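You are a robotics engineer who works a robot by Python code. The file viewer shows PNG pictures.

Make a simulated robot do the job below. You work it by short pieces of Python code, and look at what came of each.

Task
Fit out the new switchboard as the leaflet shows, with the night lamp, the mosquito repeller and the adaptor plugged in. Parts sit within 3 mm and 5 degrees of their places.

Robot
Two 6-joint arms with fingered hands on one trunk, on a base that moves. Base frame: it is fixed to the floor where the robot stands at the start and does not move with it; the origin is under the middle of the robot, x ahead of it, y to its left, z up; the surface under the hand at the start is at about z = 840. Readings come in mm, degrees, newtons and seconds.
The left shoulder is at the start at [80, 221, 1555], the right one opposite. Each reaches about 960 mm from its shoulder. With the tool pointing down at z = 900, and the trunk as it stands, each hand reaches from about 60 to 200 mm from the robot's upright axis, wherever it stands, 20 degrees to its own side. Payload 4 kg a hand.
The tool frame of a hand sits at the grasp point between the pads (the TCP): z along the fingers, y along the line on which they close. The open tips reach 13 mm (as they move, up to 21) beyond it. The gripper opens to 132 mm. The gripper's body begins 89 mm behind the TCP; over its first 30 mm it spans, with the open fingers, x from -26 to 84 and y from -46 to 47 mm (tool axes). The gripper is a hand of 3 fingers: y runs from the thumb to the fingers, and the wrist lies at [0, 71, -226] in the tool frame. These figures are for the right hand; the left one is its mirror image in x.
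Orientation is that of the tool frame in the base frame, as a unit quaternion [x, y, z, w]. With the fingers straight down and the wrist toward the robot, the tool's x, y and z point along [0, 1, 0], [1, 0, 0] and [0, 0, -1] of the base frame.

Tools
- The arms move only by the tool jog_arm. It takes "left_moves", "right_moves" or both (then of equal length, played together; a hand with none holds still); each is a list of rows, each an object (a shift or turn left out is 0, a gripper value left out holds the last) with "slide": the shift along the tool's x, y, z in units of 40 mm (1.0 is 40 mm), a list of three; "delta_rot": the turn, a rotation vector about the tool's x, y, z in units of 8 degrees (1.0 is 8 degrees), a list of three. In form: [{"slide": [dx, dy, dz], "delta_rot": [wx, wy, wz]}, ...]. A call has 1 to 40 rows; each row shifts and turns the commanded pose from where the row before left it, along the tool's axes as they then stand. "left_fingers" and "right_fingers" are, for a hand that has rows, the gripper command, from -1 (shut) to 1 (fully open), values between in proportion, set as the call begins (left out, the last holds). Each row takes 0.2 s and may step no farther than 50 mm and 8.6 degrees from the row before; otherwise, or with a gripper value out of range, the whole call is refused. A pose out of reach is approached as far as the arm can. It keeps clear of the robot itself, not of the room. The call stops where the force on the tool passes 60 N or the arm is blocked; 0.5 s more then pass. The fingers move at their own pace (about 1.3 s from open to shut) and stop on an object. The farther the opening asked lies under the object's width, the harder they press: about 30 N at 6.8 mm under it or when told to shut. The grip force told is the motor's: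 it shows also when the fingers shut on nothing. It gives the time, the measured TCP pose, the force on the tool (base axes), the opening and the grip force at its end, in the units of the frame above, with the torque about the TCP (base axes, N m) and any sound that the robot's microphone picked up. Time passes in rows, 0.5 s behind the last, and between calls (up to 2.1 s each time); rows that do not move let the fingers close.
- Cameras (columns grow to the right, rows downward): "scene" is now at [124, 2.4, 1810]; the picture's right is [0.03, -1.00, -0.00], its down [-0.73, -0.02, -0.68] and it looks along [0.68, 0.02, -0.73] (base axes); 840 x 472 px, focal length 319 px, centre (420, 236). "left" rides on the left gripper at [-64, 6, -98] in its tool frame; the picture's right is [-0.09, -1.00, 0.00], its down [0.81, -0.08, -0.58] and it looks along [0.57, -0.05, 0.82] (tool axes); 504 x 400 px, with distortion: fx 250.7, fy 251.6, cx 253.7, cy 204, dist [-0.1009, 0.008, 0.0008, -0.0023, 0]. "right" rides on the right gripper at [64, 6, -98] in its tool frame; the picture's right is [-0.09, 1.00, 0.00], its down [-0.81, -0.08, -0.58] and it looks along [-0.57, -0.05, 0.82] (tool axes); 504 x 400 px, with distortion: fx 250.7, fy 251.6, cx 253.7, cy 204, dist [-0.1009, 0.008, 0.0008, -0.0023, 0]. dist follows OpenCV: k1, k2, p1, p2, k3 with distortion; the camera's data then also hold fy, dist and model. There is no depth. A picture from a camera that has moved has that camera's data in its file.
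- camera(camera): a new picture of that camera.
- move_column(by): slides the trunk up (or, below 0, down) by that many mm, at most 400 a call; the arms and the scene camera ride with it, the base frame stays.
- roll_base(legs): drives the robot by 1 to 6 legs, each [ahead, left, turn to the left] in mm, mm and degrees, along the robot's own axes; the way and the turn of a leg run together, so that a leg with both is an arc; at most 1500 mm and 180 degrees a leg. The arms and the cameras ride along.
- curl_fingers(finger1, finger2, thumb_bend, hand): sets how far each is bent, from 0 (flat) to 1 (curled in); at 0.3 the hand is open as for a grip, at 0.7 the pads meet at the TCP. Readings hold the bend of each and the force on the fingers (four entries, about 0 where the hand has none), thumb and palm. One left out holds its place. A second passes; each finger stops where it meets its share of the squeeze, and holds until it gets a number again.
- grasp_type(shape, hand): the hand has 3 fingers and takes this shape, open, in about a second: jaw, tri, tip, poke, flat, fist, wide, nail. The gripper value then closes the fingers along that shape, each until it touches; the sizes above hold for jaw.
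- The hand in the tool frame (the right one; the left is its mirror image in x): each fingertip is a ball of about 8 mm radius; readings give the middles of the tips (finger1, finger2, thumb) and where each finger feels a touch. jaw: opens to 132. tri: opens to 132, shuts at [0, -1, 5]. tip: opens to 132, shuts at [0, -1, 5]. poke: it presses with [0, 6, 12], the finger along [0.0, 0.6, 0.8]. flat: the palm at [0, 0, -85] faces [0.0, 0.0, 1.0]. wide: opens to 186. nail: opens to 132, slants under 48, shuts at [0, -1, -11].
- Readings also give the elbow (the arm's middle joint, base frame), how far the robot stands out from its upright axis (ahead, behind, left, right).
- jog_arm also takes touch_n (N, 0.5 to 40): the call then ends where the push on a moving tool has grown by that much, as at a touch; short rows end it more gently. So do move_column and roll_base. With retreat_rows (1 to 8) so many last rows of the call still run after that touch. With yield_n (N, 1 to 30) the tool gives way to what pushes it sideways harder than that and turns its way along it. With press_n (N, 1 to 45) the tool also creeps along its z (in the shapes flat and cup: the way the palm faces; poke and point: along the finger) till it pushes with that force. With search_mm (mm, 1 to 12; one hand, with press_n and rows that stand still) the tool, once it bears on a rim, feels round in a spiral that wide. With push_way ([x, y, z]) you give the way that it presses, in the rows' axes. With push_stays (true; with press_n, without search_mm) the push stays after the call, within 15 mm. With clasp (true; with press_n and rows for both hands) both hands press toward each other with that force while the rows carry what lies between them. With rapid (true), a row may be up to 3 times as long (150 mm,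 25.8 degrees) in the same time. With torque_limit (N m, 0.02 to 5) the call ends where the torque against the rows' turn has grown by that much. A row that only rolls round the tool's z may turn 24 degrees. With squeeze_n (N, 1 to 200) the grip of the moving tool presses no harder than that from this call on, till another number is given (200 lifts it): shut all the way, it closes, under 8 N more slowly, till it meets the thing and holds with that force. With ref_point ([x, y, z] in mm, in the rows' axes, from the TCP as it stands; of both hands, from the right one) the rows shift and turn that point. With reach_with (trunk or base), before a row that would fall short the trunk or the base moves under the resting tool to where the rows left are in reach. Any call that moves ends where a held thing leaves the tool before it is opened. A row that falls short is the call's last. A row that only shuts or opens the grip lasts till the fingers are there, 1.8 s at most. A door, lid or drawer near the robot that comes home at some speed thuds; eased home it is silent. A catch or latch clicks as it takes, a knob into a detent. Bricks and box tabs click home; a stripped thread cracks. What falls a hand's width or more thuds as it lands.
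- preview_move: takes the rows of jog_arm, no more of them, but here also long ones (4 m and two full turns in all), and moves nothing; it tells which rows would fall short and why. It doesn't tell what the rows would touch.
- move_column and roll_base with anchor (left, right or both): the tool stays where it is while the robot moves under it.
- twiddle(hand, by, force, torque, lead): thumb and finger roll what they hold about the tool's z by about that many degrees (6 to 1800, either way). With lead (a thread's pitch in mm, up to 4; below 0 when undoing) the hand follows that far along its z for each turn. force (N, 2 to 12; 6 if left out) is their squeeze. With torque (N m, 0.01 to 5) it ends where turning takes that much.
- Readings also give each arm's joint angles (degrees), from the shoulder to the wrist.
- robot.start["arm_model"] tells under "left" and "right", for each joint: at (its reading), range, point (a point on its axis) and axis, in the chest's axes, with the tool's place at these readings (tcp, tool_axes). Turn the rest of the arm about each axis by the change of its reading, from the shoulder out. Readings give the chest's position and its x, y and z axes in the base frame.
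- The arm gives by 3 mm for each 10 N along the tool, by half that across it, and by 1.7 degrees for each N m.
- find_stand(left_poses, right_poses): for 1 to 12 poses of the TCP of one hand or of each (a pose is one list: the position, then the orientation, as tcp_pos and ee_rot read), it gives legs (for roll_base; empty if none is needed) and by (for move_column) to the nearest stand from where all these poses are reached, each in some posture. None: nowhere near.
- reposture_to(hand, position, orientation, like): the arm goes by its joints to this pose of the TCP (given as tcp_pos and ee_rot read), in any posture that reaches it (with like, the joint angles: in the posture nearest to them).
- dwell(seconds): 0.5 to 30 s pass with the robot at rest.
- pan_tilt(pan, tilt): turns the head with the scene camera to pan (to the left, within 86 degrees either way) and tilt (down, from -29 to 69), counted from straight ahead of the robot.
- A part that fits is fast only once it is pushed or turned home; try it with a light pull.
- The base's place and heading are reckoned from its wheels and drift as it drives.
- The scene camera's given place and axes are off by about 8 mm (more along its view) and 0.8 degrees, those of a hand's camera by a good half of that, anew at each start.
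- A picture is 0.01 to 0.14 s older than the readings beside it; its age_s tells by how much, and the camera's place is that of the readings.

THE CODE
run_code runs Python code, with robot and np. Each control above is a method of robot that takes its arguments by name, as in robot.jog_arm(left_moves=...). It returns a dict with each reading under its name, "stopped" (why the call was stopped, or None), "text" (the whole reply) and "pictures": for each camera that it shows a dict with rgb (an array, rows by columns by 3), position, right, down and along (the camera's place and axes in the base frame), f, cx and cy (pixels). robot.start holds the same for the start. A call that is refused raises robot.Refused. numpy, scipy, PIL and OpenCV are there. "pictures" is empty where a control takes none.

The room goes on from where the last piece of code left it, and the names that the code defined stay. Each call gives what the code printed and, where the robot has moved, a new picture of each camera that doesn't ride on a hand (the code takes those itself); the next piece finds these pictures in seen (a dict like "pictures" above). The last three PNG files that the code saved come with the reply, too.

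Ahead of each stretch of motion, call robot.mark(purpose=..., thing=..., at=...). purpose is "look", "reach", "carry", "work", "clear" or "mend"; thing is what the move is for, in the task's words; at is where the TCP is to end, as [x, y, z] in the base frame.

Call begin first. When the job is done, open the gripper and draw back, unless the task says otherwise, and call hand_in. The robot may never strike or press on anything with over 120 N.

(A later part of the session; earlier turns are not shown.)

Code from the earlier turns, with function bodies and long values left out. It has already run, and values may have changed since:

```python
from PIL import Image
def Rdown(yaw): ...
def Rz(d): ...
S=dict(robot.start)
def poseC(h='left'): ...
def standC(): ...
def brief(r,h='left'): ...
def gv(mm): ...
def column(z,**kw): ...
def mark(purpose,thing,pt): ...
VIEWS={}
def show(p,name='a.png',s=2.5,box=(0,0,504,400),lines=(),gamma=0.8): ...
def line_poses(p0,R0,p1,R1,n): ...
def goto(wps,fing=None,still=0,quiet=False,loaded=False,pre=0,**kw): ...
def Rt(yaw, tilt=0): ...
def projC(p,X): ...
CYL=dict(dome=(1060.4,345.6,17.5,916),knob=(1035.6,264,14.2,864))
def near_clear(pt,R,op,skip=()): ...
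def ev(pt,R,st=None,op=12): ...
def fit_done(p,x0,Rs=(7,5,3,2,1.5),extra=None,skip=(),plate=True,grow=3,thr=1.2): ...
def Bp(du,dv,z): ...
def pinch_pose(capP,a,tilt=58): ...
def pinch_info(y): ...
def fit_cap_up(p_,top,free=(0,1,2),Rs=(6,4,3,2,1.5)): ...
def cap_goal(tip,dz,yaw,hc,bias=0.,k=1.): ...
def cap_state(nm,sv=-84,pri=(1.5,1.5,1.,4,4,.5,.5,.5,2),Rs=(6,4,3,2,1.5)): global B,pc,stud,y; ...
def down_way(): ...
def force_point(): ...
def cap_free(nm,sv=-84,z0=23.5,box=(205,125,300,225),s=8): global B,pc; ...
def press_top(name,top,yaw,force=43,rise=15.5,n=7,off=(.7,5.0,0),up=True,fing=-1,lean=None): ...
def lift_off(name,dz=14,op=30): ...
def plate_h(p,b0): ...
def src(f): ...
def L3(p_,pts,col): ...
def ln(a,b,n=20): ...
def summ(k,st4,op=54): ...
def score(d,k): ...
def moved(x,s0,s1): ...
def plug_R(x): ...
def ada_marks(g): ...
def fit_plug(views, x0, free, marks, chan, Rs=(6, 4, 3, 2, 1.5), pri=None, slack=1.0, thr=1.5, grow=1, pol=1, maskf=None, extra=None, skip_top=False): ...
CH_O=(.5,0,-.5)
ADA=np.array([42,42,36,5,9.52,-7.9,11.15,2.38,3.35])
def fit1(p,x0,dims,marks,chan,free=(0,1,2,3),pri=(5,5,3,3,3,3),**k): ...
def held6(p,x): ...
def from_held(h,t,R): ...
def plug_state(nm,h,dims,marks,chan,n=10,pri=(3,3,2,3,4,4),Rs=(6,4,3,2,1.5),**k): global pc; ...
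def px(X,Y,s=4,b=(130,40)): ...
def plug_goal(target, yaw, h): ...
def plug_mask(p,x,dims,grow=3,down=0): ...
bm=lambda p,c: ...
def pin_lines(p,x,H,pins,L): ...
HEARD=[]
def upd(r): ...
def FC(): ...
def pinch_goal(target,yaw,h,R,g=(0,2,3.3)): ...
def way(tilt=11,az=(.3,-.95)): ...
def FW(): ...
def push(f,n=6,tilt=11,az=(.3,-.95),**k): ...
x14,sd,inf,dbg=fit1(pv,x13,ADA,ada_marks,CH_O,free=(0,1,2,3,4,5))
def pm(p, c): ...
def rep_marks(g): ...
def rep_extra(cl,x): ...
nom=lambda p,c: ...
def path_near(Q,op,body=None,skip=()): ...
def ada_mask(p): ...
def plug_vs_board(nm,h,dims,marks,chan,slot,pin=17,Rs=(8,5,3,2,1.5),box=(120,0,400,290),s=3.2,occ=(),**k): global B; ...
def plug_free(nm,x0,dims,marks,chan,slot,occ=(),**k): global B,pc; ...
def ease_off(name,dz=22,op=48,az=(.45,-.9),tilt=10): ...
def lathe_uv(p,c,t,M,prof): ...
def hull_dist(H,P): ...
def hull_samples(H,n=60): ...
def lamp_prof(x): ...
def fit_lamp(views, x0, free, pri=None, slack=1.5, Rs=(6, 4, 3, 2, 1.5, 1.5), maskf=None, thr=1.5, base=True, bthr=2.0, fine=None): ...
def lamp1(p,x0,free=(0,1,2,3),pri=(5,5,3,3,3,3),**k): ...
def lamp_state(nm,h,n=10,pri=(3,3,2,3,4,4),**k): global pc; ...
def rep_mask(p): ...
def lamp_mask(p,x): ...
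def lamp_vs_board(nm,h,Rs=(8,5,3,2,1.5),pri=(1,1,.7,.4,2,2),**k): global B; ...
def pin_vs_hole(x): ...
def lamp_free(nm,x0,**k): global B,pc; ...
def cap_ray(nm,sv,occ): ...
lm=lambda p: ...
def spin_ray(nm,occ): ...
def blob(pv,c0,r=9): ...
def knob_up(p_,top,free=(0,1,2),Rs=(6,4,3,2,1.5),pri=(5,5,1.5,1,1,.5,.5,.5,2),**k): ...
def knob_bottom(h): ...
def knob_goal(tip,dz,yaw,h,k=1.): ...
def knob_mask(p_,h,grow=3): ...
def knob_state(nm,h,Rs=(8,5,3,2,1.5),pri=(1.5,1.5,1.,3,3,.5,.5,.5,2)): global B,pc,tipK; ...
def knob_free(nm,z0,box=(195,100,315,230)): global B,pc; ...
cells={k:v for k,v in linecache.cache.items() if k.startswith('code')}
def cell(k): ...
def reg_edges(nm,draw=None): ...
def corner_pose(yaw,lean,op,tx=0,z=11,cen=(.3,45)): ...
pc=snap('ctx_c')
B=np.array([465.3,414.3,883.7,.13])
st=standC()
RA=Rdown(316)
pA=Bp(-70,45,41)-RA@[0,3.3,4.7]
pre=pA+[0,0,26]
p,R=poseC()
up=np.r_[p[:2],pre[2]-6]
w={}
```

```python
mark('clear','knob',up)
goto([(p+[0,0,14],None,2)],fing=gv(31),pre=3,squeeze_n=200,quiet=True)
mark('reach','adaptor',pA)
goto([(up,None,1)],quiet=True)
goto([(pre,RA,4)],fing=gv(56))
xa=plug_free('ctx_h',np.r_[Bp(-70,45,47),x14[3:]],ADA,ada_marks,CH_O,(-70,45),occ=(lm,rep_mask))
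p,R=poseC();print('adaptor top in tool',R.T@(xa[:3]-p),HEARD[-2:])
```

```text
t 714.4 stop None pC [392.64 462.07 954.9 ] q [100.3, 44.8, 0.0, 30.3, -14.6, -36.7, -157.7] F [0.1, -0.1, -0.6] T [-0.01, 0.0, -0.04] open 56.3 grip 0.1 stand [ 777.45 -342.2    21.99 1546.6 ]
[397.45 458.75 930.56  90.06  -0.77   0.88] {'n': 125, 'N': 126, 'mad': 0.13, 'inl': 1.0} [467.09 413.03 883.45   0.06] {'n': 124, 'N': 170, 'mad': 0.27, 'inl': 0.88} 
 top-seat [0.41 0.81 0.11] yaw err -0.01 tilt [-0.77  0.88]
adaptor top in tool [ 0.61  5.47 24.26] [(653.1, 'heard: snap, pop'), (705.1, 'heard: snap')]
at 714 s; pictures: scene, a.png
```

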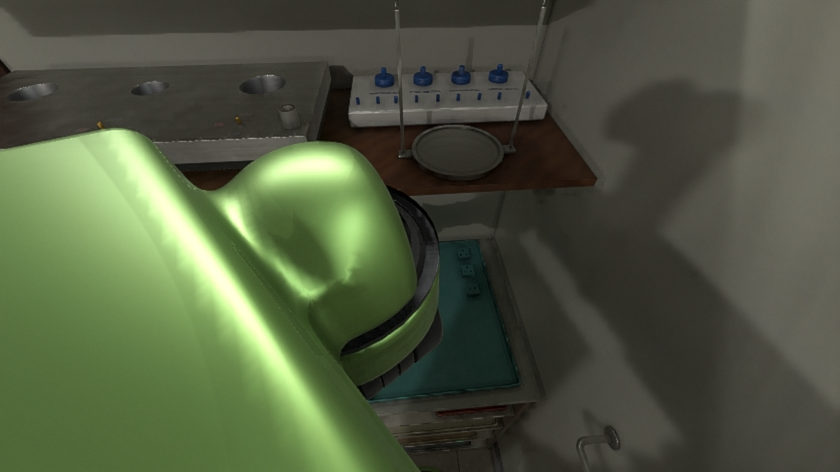

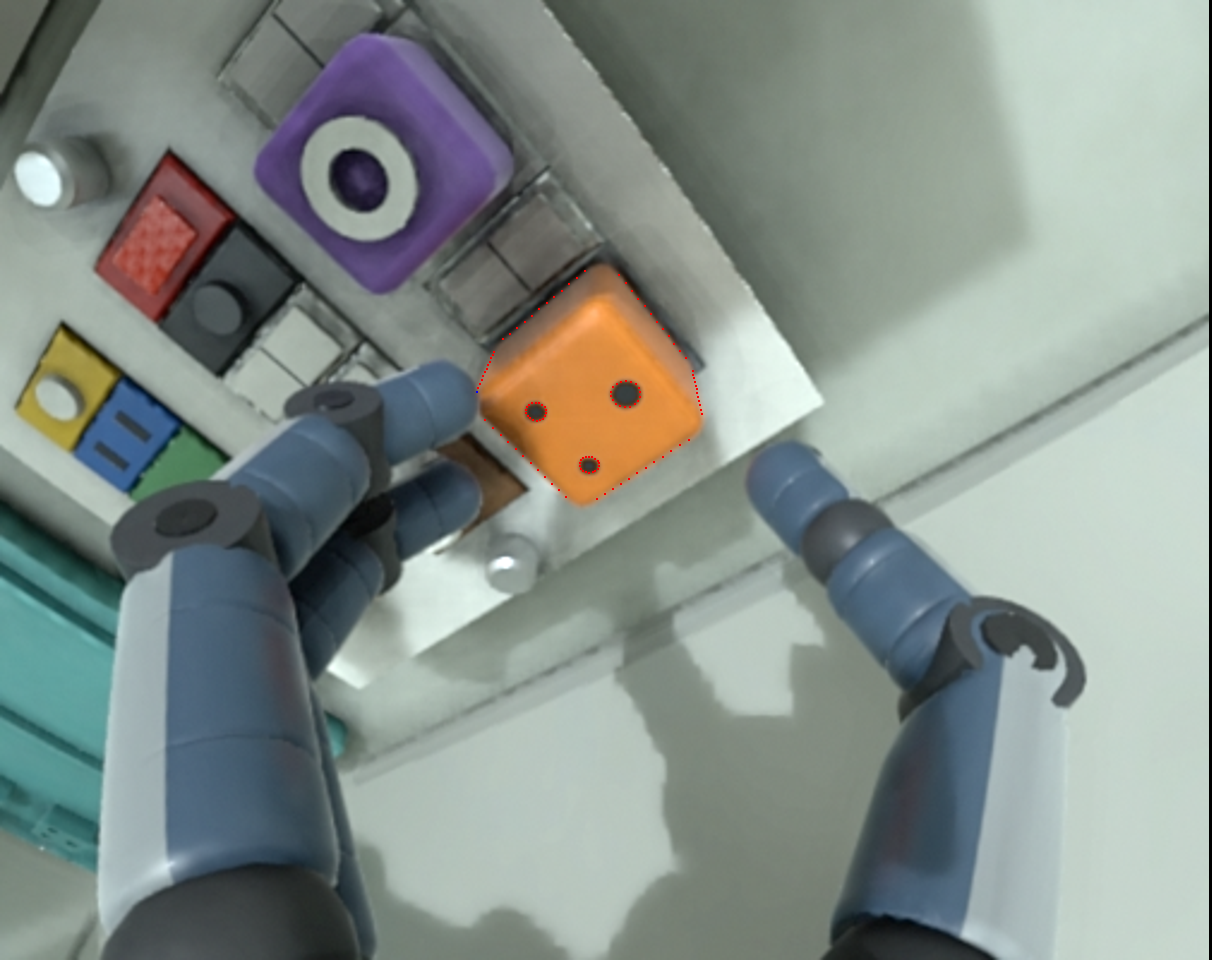

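```python
p,R=poseC();pA=xa[:3]+[0,0,-7]-R@[0,3.3,4.7];mark('reach','adaptor',pA)
goto([(np.r_[pA[:2],p[2]-2],None,1)],quiet=True)
p,R=poseC();print(p-pA)
r=upd(robot.move_column(by=float(pA[2]-p[2]),touch_n=3));brief(r)
xa2=plug_free('ctx_i',xa,ADA,ada_marks,CH_O,(-70,45),occ=(lm,rep_mask))
p,R=poseC();print('adaptor top in tool',R.T@(xa2[:3]-p),S['left_finger forces'],S['left_fingertips'])
```

```text
[-0.59 -0.55 22.94]
t 717.2 stop None pC [395.94 459.53 930.5 ] q [100.2, 44.0, 0.0, 31.4, -14.6, -37.0, -157.6] F [-0.7, 0.3, -0.7] T [0.0, -0.03, 0.0] open 56.3 grip 0.1 stand [ 777.45 -342.2    21.99 1523.2 ]
[396.72 458.9  930.5   90.24  -0.58   0.65] {'n': 117, 'N': 126, 'mad': 0.1, 'inl': 1.0} [466.67 413.3  883.03   0.24] {'n': 109, 'N': 170, 'mad': 0.19, 'inl': 0.9} 
 top-seat [0.23 0.9  0.48] yaw err 0.0 tilt [-0.58  0.65]
adaptor top in tool [ 0.14  2.71 -0.44] [0.0, 0.1, 0.0, 0.0, 0.0, 0.1] [[-11.6, 35.6, 5.3], [12.0, 35.0, 4.8], [0.1, -36.7, 4.0]]
at 717 s; pictures: scene, a.png
```

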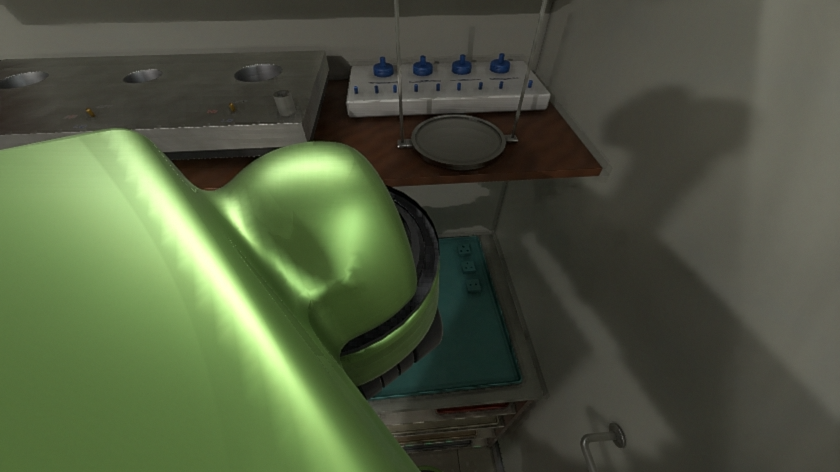

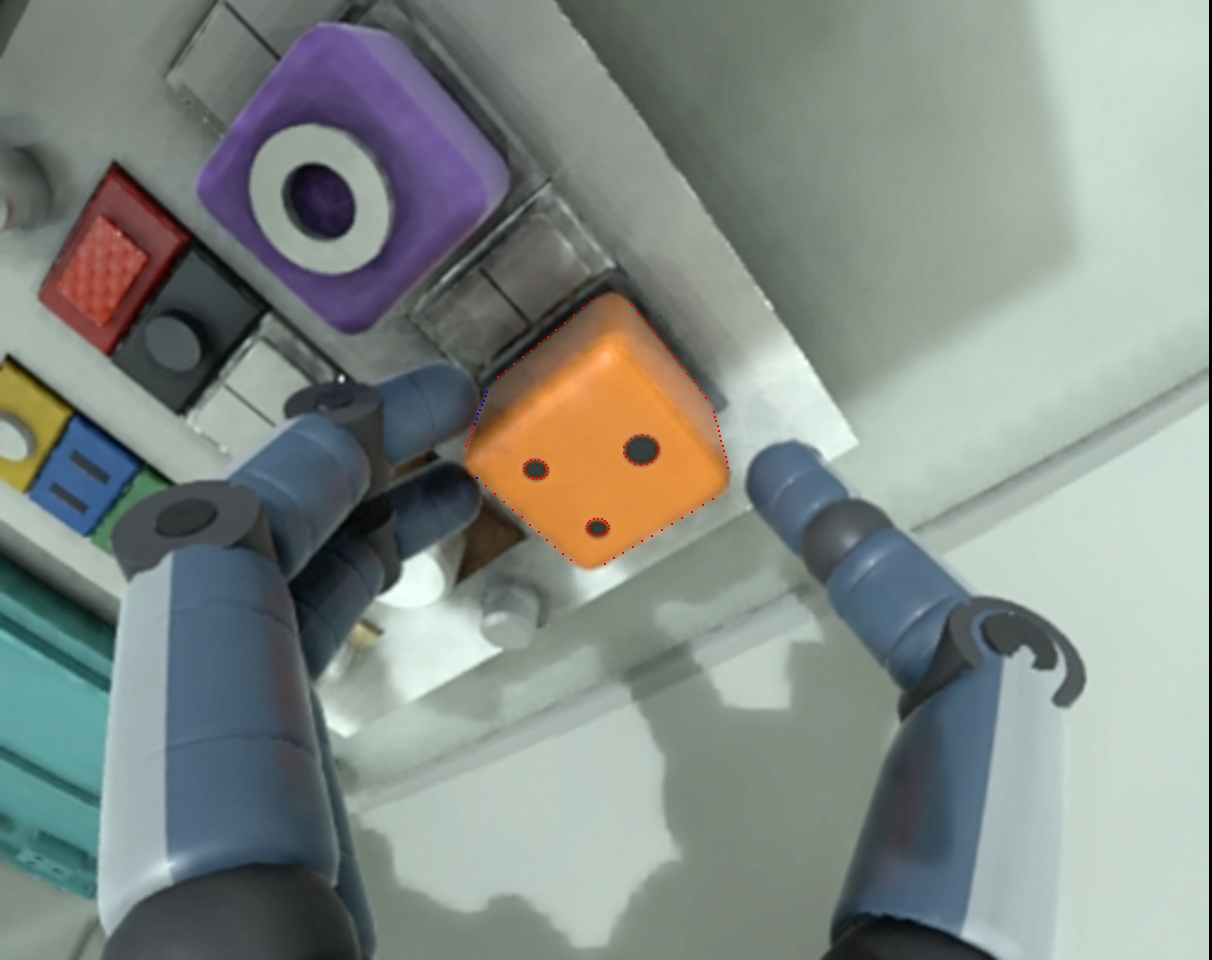

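```python
p,R=poseC();mark('work','adaptor and grey socket',p+[0,0,3.5])
r=upd(robot.jog_arm(left_moves=[dict(slide=[0,0,0])]*5,left_fingers=gv(38),squeeze_n=8));brief(r);print(FC(),S['left_finger forces'],S['left_fingertips'],S.get('left_touch'))
F0=FC();ff=S['left_finger forces']
if np.linalg.norm(F0[:2])<3.5 and ff[0]+ff[1]>2 and ff[4]>2:
    p,R=poseC()
    r=goto([(p+[0,0,4],None,8)],loaded=True,touch_n=3);print(FW(),S['left_finger forces'],S['left_fingertips'],poseC()[0]-p)
xa3=plug_free('ctx_j',xa2,ADA,ada_marks,CH_O,(-70,45),occ=(lm,rep_mask))
p,R=poseC();print('adaptor top in tool',R.T@(xa3[:3]-p))
```

```text
t 719.4 stop None pC [395.81 459.82 930.  ] q [100.2, 44.0, 0.0, 31.4, -14.6, -37.0, -157.6] F [-1.4, 1.5, -0.8] T [0.02, 0.02, -0.01] open 46.8 grip 8.5 stand [ 777.45 -342.2    21.99 1523.7 ]
[-0.3  0.6  0.1] [3.8, 2.5, 0.0, 0.1, 8.1, 0.0] [[-11.8, 30.8, 4.4], [12.6, 29.0, 4.2], [0.1, -32.9, 4.5]] [[-6.7, 26.9, 5.2], [7.5, 24.9, 5.2], [-2.0, -25.4, 4.4]]
cmd offset [-0.37  0.21 -0.3 ]
  !! 721.1 heard: pop
t 721.1 stop None pC [397.25 460.47 933.9 ] q [100.1, 43.0, 0.0, 34.0, -14.2, -38.4, -158.1] F [0.1, 0.3, -2.5] T [0.06, 0.01, -0.03] open 46.9 grip 7.5 stand [ 777.45 -342.2    21.99 1523.7 ]
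  >> heard: pop
[-0.1  0.3 -2.5] [4.1, 2.9, 0.0, 0.0, 7.9, 0.0] [[-11.8, 30.8, 4.4], [12.6, 29.0, 4.2], [0.1, -32.9, 4.5]] [1.44 0.65 3.9 ]
[397.85 459.3  933.88  90.29  -0.41   1.53] {'n': 109, 'N': 126, 'mad': 0.13, 'inl': 1.0} [466.63 414.11 882.65   0.14] {'n': 106, 'N': 170, 'mad': 0.17, 'inl': 0.93} 
 top-seat [1.34 0.36 4.23] yaw err 0.15 tilt [-0.41  1.53]
adaptor top in tool [-0.04  3.12 -1.08]
at 721 s; pictures: scene, a.png
```

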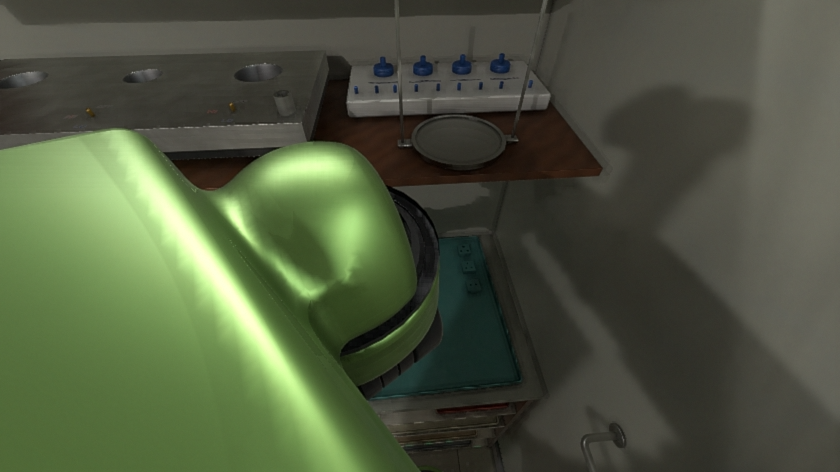

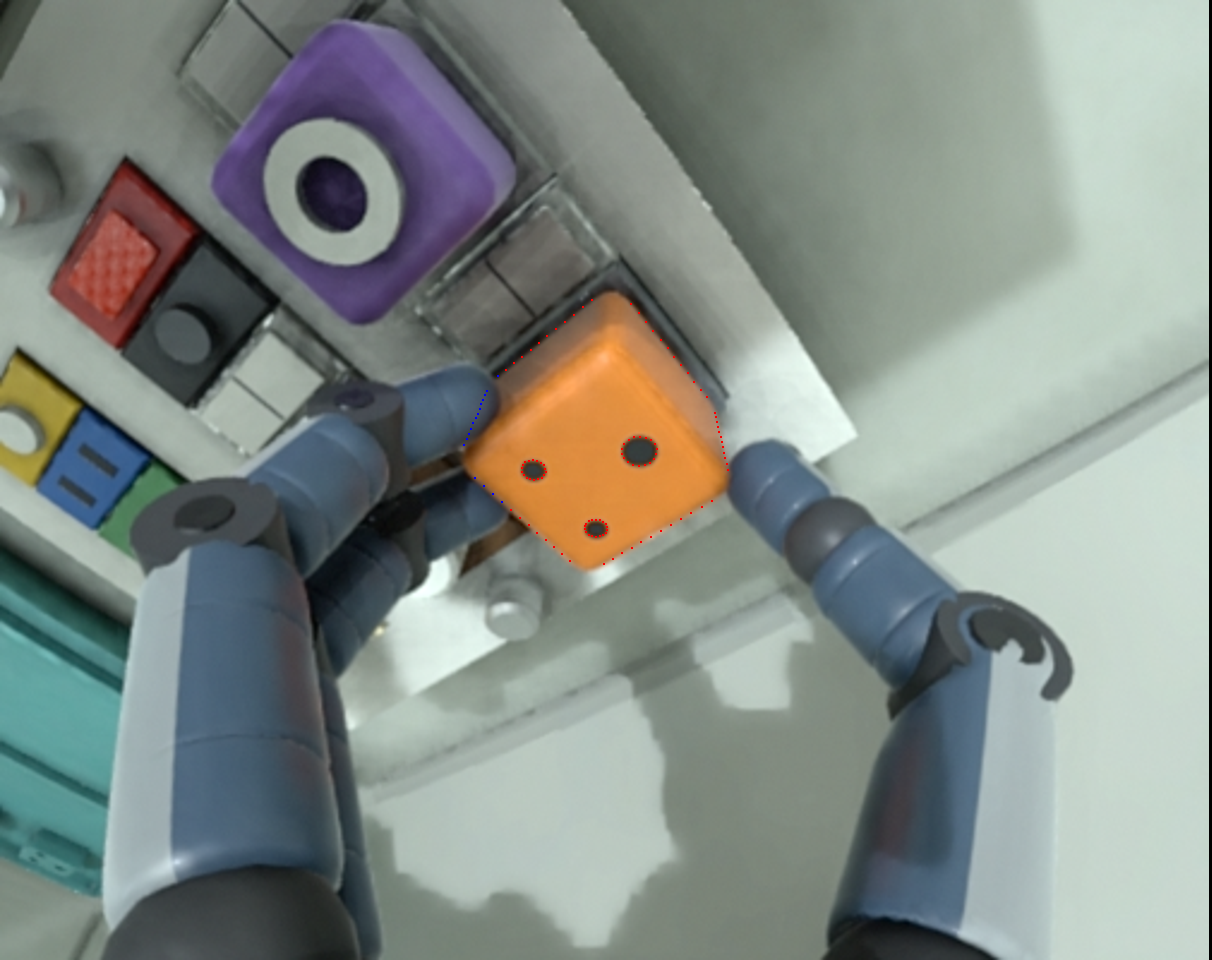

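```python
ims=[]
for nm,x in (('ctx_i',xa2),('ctx_j',xa3)):
    v=VIEWS[nm];Bv=fit_done(v,B,extra=plug_mask(v,x,ADA)|lm(v)|rep_mask(v),Rs=(5,3,2,1.5))[0];M=Rz(Bv[3])
    ls=[]
    for z,col in((11,(0,255,0)),(15,(255,0,0))):
        X=np.array([[-49,22.8,z],[-91,22.8,z],[-91,67.2,z],[-49,67.2,z]])@M.T+Bv[:3];ls.append((projC(v,X),col))
    ims.append(show(v,None,6.5,(195,95,315,185),gamma=.5));ims.append(show(v,None,6.5,(195,95,315,185),lines=ls,gamma=.5))
W_,H_=ims[0].size;o=Image.new('RGB',(W_*2,H_*2))
for i,im in enumerate(ims): o.paste(im,((i%2)*W_,(i//2)*H_))
o.save('a.png')
```

```text
at 721 s; pictures: a.png
```

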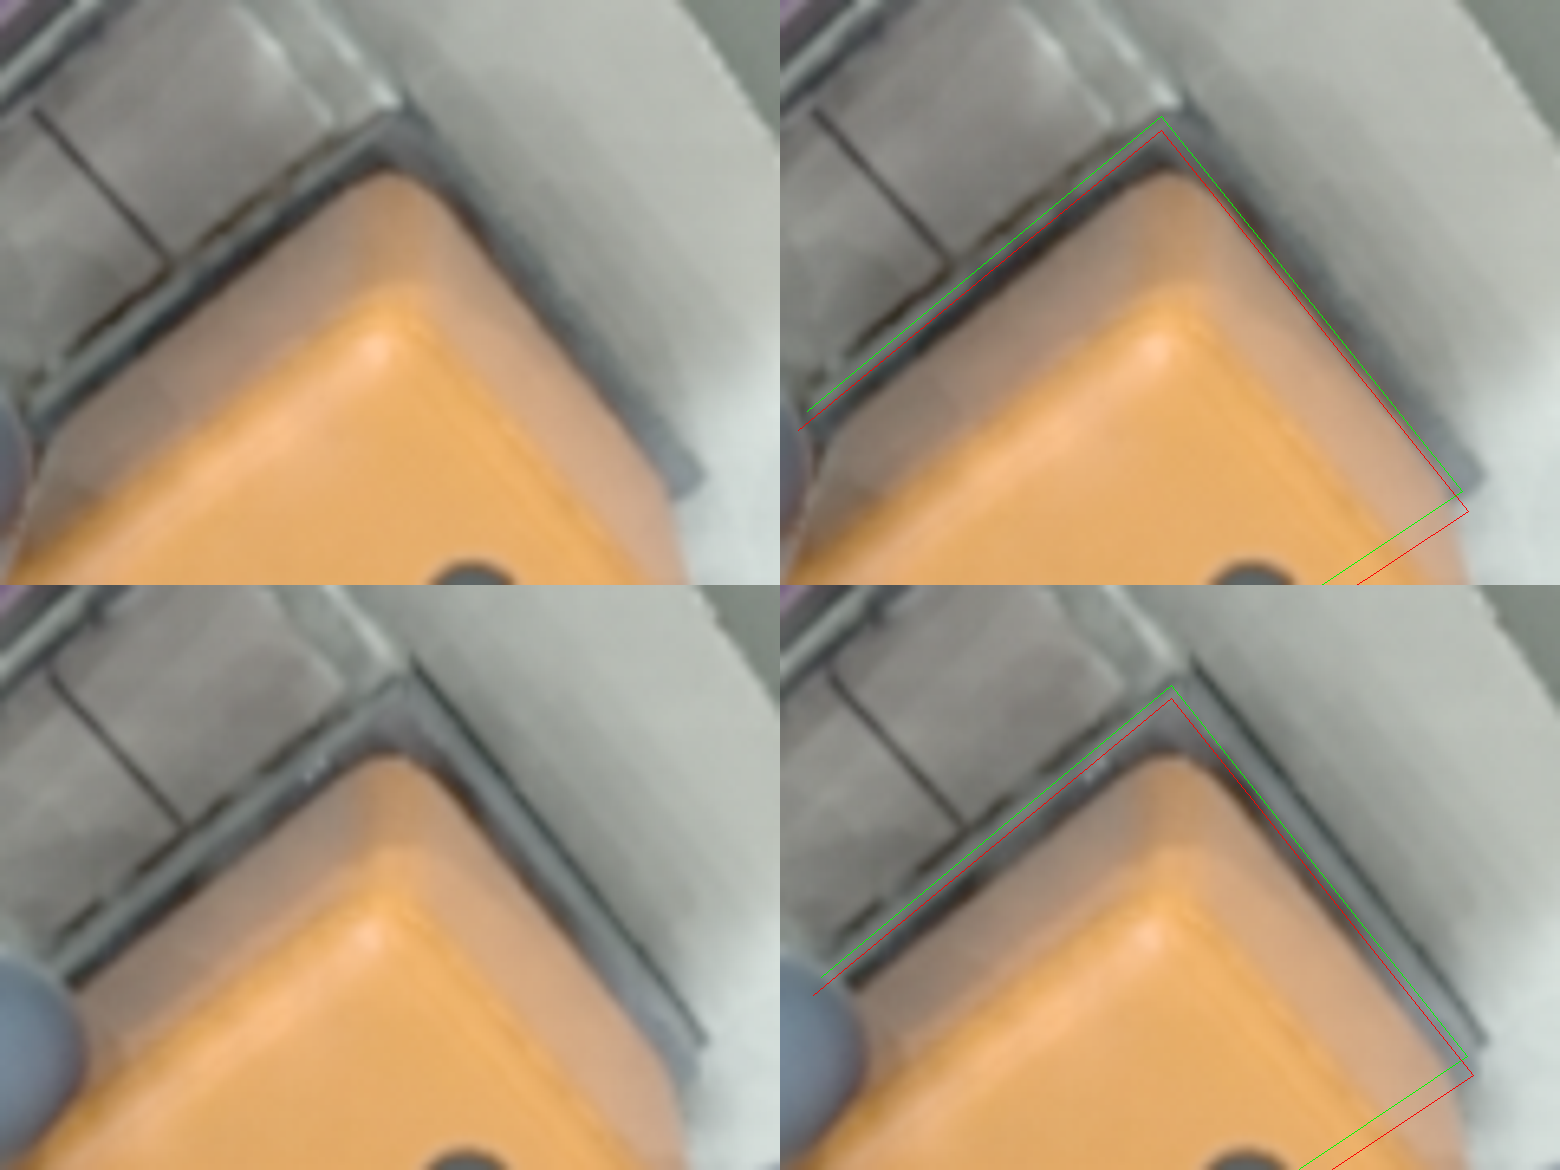

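```python
p,R=poseC();d=np.array([-1.0,.2,9]);mark('mend','grey socket with adaptor',p+d)
r=goto([(p+d,None,4)],loaded=True,touch_n=5);print(FW(),S['left_finger forces'])
xa4=plug_free('ctx_k',xa3+np.r_[d,0,0,0],ADA,ada_marks,CH_O,(-70,45),occ=(lm,rep_mask))
p,R=poseC();print('adaptor top in tool',R.T@(xa4[:3]-p))
show(pc,'b.png',6.5,(195,90,315,185),gamma=.5);None
```

```text
cmd offset [ 0.21 -1.99  0.9 ]
t 722.3 stop None pC [395.74 461.66 941.2 ] q [100.1, 43.0, 0.0, 35.4, -13.7, -40.0, -158.7] F [0.3, -0.5, -1.0] T [-0.05, 0.01, -0.01] open 46.9 grip 8.0 stand [ 777.45 -342.2    21.99 1523.7 ]
[ 0.6 -0.2 -1. ] [4.5, 3.3, 0.1, 0.0, 7.1, 0.0]
[397.41 460.33 943.31  90.39  -1.32   1.33] {'n': 110, 'N': 126, 'mad': 0.12, 'inl': 1.0} [467.27 413.52 883.51   0.32] {'n': 109, 'N': 170, 'mad': 0.16, 'inl': 0.99} 
 top-seat [ 0.38  2.2  12.81] yaw err 0.07 tilt [-1.32  1.33]
adaptor top in tool [-0.03  3.18 -1.21]
at 722 s; pictures: scene, a.png, b.png
```

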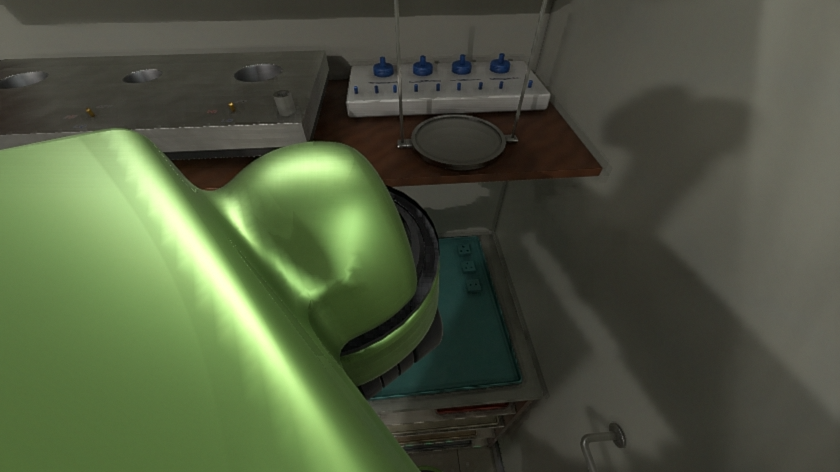

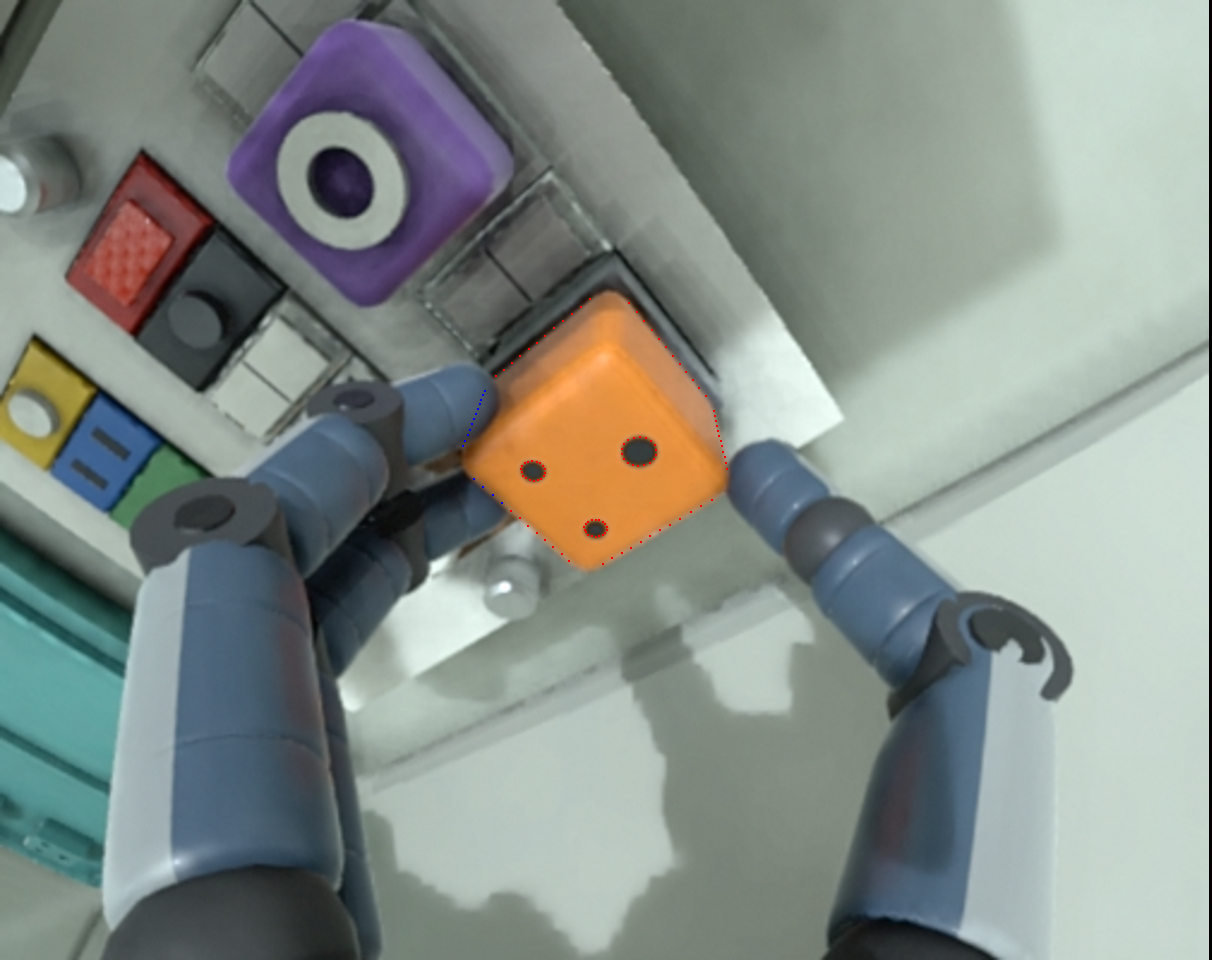

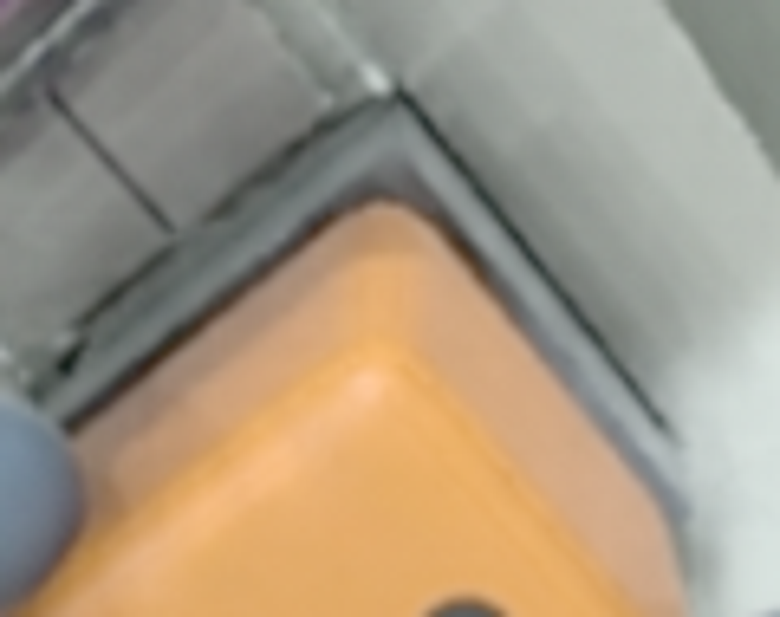

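```python
p,R=poseC();d=np.array([0,-1.2,0]);mark('mend','grey socket with adaptor',p+d-[0,0,12.5])
r=goto([(p+d-[0,0,2],None,1),(p+d-[0,0,15],None,7)],touch_n=5,loaded=True);print(FW(),S['left_finger forces'])
xa5=plug_free('ctx_l',xa2+np.r_[0,0,1,0,0,0],ADA,ada_marks,CH_O,(-70,45),occ=(lm,rep_mask))
p,R=poseC();print('adaptor top in tool',R.T@(xa5[:3]-p))
```

```text
cmd offset [-0.62 -1.02 -0.25]
  !! 724.5 heard: snap
t 724.5 stop None pC [394.94 461.06 928.7 ] q [100.1, 44.9, 0.0, 29.6, -14.9, -36.1, -157.2] F [-1.7, -0.9, 2.6] T [-0.04, -0.02, -0.04] open 46.9 grip 8.2 stand [ 777.45 -342.2    21.99 1523.8 ]
  >> heard: snap
[-0.6 -1.8  2.6] [5.5, 3.3, 0.0, 0.0, 7.3, 0.1]
[397.   459.88 929.43  90.33  -0.7    0.81] {'n': 108, 'N': 126, 'mad': 0.12, 'inl': 1.0} [466.76 414.07 881.72   0.31] {'n': 106, 'N': 170, 'mad': 0.19, 'inl': 0.92} 
 top-seat [0.49 1.19 0.71] yaw err 0.01 tilt [-0.7   0.81]
adaptor top in tool [-0.22  3.33 -1.61]
at 724 s; pictures: scene, a.png
```

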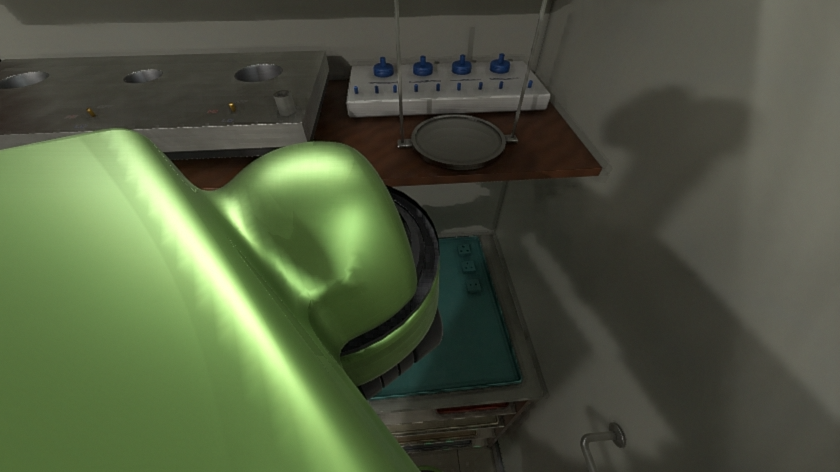

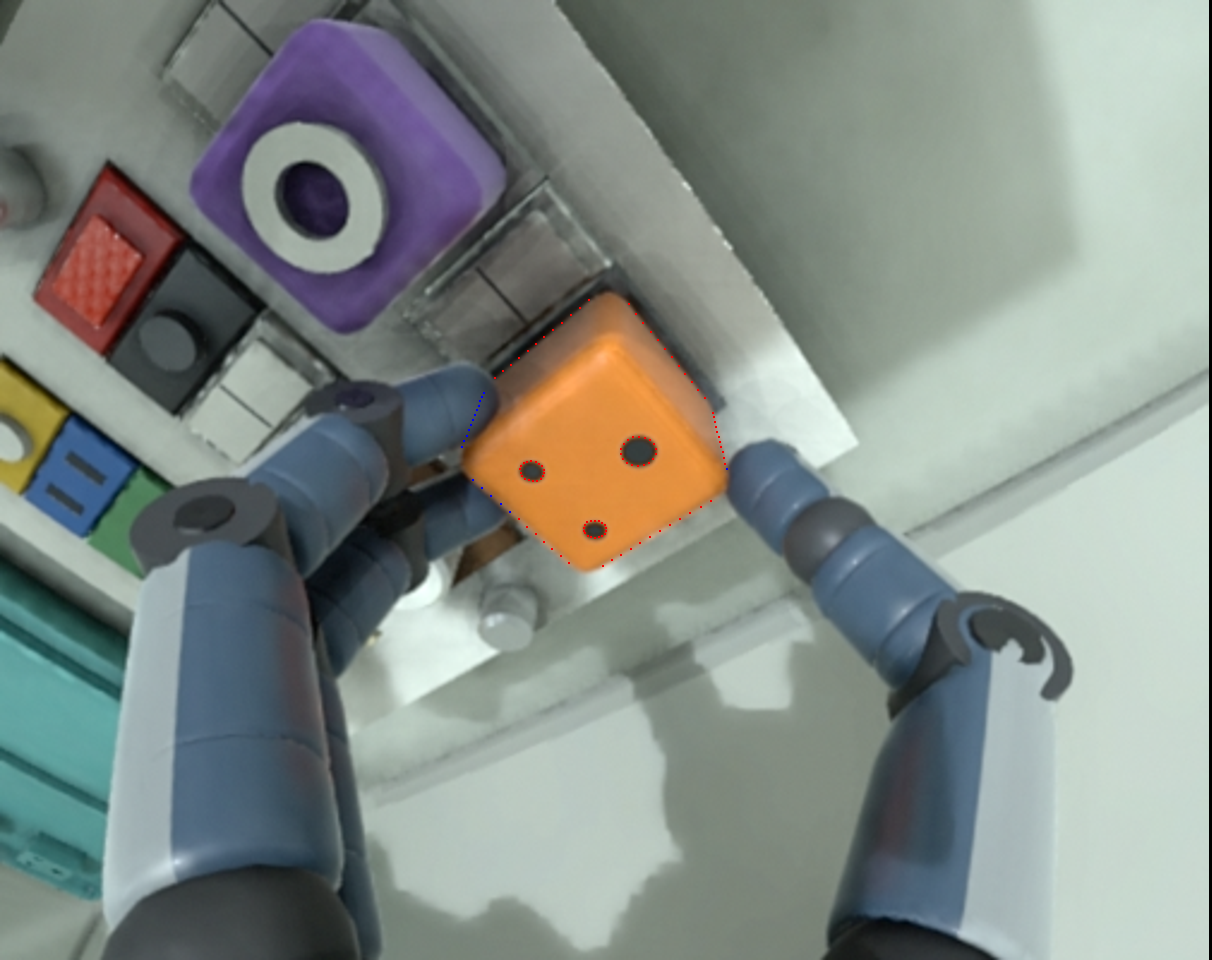

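```python
import re
for k in cells:
    c=cell(k)
    n=int(k[4:]) if k[4:].isdigit() else -1
    if 0<n<200 and ('press_n' in c):
        L=[l.strip()[:230] for l in c.split('\n') if 'press_n' in l or 'touch_n' in l or '#' in l]
        print(k,*L,sep='\n    ')
```

```text
code36
    r=upd(robot.jog_arm(left_moves=[dict(slide=[0,0,0])]*6,press_n=22));brief(r);print(S['left_finger forces'])
code37
    r=upd(robot.jog_arm(left_moves=[dict(slide=[0,0,0])]*10,press_n=40,left_fingers=-1,squeeze_n=200));brief(r);print(S['left_finger forces'],S['left_fingertips'])
code48
    r=upd(robot.jog_arm(left_moves=[dict(slide=[0,0,0])]*n,press_n=force,left_fingers=fing,squeeze_n=200));brief(r)
code88
    r=upd(robot.jog_arm(left_moves=[dict(slide=[0,0,0])]*n,press_n=force));brief(r)
code134
    r=upd(robot.jog_arm(left_moves=[dict(slide=[0,0,0])]*2,left_fingers=gv(80),squeeze_n=18,press_n=3));brief(r)
code142
    r=upd(robot.jog_arm(left_moves=[dict(slide=[0,0,0])]*2,left_fingers=gv(78),squeeze_n=22,press_n=3));brief(r)
code152
    r=upd(robot.jog_arm(left_moves=[dict(slide=[0,0,0])]*6,press_n=35));brief(r)
code165
    r=goto([(g+[0,0,3.5],Rg,1),(g-[0,0,2],Rg,2)],touch_n=3)
    r=upd(robot.jog_arm(left_moves=[dict(slide=[0,0,0])]*2,left_fingers=gv(0),squeeze_n=12,press_n=2));brief(r)
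code175
    r=upd(robot.jog_arm(left_moves=[dict(slide=[0,0,0])]*n,press_n=force));brief(r)
at 724 s; pictures: none, as the robot has not moved
```

```python
for n in (33,34,35,36,37,38,48,88,175):
    print('-----',n);print(cell('code%d'%n)[:1500])
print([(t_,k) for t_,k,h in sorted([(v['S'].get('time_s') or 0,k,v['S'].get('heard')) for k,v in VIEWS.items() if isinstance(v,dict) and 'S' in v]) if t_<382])
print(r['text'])
```

```text
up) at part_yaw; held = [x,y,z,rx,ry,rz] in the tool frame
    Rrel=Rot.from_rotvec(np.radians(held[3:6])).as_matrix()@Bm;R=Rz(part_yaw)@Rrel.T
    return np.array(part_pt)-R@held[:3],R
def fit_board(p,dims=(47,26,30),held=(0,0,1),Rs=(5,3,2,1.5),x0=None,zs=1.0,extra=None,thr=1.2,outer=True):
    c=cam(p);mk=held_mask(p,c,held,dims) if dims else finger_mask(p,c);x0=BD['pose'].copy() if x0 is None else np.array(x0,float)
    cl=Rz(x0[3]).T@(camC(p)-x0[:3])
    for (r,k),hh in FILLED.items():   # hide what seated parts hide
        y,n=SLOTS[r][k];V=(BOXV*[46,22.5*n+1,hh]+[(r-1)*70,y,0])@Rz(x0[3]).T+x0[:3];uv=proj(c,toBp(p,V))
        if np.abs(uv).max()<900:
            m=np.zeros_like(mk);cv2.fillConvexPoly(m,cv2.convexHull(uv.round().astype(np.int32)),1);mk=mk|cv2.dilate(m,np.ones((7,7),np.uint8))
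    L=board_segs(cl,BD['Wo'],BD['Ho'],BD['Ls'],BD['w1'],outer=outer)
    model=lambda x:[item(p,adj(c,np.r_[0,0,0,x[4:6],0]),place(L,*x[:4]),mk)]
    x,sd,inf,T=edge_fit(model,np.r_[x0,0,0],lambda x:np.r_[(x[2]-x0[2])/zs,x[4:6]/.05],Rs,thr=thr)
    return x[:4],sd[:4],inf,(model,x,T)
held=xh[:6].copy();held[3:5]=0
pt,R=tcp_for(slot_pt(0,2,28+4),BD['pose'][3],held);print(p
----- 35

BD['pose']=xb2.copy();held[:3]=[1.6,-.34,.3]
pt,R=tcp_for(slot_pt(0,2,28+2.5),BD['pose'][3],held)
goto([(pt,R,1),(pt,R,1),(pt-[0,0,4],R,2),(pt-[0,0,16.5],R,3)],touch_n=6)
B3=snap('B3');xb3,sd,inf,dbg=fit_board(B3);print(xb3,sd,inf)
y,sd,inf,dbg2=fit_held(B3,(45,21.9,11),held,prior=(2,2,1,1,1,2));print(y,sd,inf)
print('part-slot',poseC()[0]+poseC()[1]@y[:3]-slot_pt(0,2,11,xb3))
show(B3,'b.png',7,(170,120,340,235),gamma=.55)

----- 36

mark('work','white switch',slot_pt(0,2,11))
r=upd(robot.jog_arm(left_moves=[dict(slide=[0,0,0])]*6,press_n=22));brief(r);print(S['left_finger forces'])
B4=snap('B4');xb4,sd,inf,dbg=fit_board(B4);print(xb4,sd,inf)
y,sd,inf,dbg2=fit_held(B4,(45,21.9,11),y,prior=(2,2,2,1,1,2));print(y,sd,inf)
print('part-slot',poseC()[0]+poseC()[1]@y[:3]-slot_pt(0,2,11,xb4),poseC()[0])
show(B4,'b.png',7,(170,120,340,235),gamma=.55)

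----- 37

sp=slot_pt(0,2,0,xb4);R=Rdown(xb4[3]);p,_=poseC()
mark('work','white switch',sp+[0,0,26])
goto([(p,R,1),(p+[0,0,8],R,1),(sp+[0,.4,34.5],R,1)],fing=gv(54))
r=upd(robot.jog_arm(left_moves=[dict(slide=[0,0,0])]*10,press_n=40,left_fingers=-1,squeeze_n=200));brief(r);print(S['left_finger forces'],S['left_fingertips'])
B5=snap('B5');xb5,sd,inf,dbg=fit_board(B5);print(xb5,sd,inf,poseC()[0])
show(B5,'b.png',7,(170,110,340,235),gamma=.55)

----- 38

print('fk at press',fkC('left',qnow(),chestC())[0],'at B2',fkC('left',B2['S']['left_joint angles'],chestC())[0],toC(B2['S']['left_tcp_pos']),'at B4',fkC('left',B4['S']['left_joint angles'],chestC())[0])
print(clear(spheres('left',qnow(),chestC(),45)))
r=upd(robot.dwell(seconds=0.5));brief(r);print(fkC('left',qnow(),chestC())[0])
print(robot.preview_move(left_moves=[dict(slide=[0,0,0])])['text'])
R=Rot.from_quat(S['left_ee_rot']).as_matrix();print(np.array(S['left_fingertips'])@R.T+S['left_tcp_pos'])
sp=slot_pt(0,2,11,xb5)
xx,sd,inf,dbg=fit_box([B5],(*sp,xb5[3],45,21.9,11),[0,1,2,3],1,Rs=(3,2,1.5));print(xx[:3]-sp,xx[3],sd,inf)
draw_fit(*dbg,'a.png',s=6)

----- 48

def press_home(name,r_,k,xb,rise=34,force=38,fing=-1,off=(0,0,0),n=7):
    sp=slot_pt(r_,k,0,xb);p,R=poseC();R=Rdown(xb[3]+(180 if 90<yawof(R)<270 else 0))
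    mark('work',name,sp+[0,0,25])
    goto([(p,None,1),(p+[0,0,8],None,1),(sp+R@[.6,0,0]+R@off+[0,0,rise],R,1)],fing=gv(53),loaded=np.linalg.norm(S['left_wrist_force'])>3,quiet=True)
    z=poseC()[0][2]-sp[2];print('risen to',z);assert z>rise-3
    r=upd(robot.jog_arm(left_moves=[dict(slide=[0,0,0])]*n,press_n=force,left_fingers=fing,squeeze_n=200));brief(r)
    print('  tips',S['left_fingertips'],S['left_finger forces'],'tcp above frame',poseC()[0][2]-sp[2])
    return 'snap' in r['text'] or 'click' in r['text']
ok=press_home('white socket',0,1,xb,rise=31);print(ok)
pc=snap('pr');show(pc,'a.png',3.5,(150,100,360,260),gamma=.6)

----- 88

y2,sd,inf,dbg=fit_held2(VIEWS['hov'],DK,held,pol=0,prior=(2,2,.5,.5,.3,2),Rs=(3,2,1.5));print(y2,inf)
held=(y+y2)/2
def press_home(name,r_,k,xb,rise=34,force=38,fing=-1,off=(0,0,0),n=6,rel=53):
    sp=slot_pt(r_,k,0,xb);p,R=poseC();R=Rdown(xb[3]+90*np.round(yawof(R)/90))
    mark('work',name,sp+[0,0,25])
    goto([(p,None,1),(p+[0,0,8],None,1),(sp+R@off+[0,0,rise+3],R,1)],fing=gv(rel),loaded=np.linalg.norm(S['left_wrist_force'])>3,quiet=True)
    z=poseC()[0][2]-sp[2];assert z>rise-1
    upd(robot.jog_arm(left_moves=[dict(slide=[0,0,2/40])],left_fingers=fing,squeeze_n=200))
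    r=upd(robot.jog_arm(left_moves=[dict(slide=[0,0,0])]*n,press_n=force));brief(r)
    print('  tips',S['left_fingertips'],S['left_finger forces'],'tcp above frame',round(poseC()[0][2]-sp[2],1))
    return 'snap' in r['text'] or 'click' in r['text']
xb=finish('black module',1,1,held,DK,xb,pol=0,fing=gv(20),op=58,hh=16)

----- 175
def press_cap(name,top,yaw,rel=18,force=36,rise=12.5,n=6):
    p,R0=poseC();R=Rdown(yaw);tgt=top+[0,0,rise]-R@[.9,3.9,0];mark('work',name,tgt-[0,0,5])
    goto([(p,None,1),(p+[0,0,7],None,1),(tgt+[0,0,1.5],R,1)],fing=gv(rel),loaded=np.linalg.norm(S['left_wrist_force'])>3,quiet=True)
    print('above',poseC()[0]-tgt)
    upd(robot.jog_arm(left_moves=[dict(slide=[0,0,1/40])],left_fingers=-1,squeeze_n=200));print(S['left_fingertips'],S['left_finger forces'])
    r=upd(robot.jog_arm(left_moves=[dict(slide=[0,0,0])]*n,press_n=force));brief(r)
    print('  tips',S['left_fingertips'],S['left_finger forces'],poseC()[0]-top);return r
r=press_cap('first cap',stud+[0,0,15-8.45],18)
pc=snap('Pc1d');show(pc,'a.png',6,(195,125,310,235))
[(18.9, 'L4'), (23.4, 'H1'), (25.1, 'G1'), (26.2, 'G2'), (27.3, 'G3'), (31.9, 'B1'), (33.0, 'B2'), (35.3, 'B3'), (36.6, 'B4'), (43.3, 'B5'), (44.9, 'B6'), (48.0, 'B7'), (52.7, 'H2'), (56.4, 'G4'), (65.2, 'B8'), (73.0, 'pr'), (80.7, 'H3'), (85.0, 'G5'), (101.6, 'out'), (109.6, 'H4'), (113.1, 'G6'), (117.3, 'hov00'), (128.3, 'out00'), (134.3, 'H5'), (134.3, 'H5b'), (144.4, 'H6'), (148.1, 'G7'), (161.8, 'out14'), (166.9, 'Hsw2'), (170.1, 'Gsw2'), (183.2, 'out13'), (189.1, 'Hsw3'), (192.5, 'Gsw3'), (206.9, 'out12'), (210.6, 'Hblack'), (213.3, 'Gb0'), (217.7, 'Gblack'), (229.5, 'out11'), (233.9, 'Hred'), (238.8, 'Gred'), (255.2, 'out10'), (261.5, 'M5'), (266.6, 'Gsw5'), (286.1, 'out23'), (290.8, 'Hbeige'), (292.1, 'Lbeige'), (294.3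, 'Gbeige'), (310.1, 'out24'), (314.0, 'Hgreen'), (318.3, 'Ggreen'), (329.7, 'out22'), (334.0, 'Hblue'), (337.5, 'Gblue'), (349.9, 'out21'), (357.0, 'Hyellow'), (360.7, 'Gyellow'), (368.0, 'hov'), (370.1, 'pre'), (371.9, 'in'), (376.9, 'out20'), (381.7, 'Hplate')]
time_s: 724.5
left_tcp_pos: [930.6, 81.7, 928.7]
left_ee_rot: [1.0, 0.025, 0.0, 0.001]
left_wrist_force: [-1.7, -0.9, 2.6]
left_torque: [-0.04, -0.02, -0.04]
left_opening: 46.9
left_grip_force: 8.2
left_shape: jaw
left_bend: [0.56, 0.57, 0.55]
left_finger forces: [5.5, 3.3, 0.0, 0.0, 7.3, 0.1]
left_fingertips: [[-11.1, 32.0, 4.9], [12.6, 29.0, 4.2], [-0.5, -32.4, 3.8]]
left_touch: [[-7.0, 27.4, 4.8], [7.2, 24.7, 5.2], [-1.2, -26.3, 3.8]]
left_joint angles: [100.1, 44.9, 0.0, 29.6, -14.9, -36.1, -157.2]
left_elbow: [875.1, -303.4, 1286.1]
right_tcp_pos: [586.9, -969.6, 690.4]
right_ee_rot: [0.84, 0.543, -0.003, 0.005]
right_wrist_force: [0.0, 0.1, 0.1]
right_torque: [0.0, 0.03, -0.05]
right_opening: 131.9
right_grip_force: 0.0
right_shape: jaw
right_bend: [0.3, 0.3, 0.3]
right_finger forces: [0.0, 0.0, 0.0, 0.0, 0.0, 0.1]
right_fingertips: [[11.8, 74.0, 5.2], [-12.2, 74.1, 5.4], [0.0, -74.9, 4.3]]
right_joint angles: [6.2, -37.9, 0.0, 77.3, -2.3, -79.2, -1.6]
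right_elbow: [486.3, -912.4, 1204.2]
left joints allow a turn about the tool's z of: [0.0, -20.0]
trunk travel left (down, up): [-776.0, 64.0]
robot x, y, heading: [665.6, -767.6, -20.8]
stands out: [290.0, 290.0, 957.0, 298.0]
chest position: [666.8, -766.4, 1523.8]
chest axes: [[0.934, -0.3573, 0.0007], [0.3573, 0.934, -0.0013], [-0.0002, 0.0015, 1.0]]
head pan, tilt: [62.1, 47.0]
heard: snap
at 724 s; pictures: none, as the robot has not moved
```

```python
p,R=poseC();mark('clear','adaptor',p+[0,0,45])
r=upd(robot.jog_arm(left_moves=[dict(slide=[0,0,0])]*2,left_fingers=gv(57),squeeze_n=3));brief(r);print(S['left_finger forces'],S['left_fingertips'])
xa6=plug_free('ctx_m',xa5,ADA,ada_marks,CH_O,(-70,45),occ=(lm,rep_mask))
p,R=poseC();print('adaptor top in tool',R.T@(xa6[:3]-p),HEARD[-3:])
```

```text
t 725.7 stop None pC [395.55 460.4  926.7 ] q [100.1, 44.9, 0.0, 29.1, -15.1, -35.7, -156.9] F [0.2, 0.8, 0.4] T [0.01, -0.01, 0.0] open 56.4 grip 0.0 stand [ 777.45 -342.2    21.89 1523.7 ]
[0.0, 0.1, 0.0, 0.0, 0.0, 0.1] [[-12.3, 37.2, 4.7], [12.7, 35.9, 5.3], [0.4, -37.2, 3.7]]
[398.19 459.36 930.11  90.23  -0.74   0.78] {'n': 117, 'N': 126, 'mad': 0.13, 'inl': 1.0} [467.33 413.61 883.11   0.09] {'n': 112, 'N': 186, 'mad': 0.23, 'inl': 0.91} 
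 top-seat [ 0.94  0.87 -0.  ] yaw err 0.14 tilt [-0.74  0.78]
adaptor top in tool [-0.6   3.21 -3.65] [(705.1, 'heard: snap'), (721.1, 'heard: pop'), (724.5, 'heard: snap')]
at 726 s; pictures: scene, a.png
```

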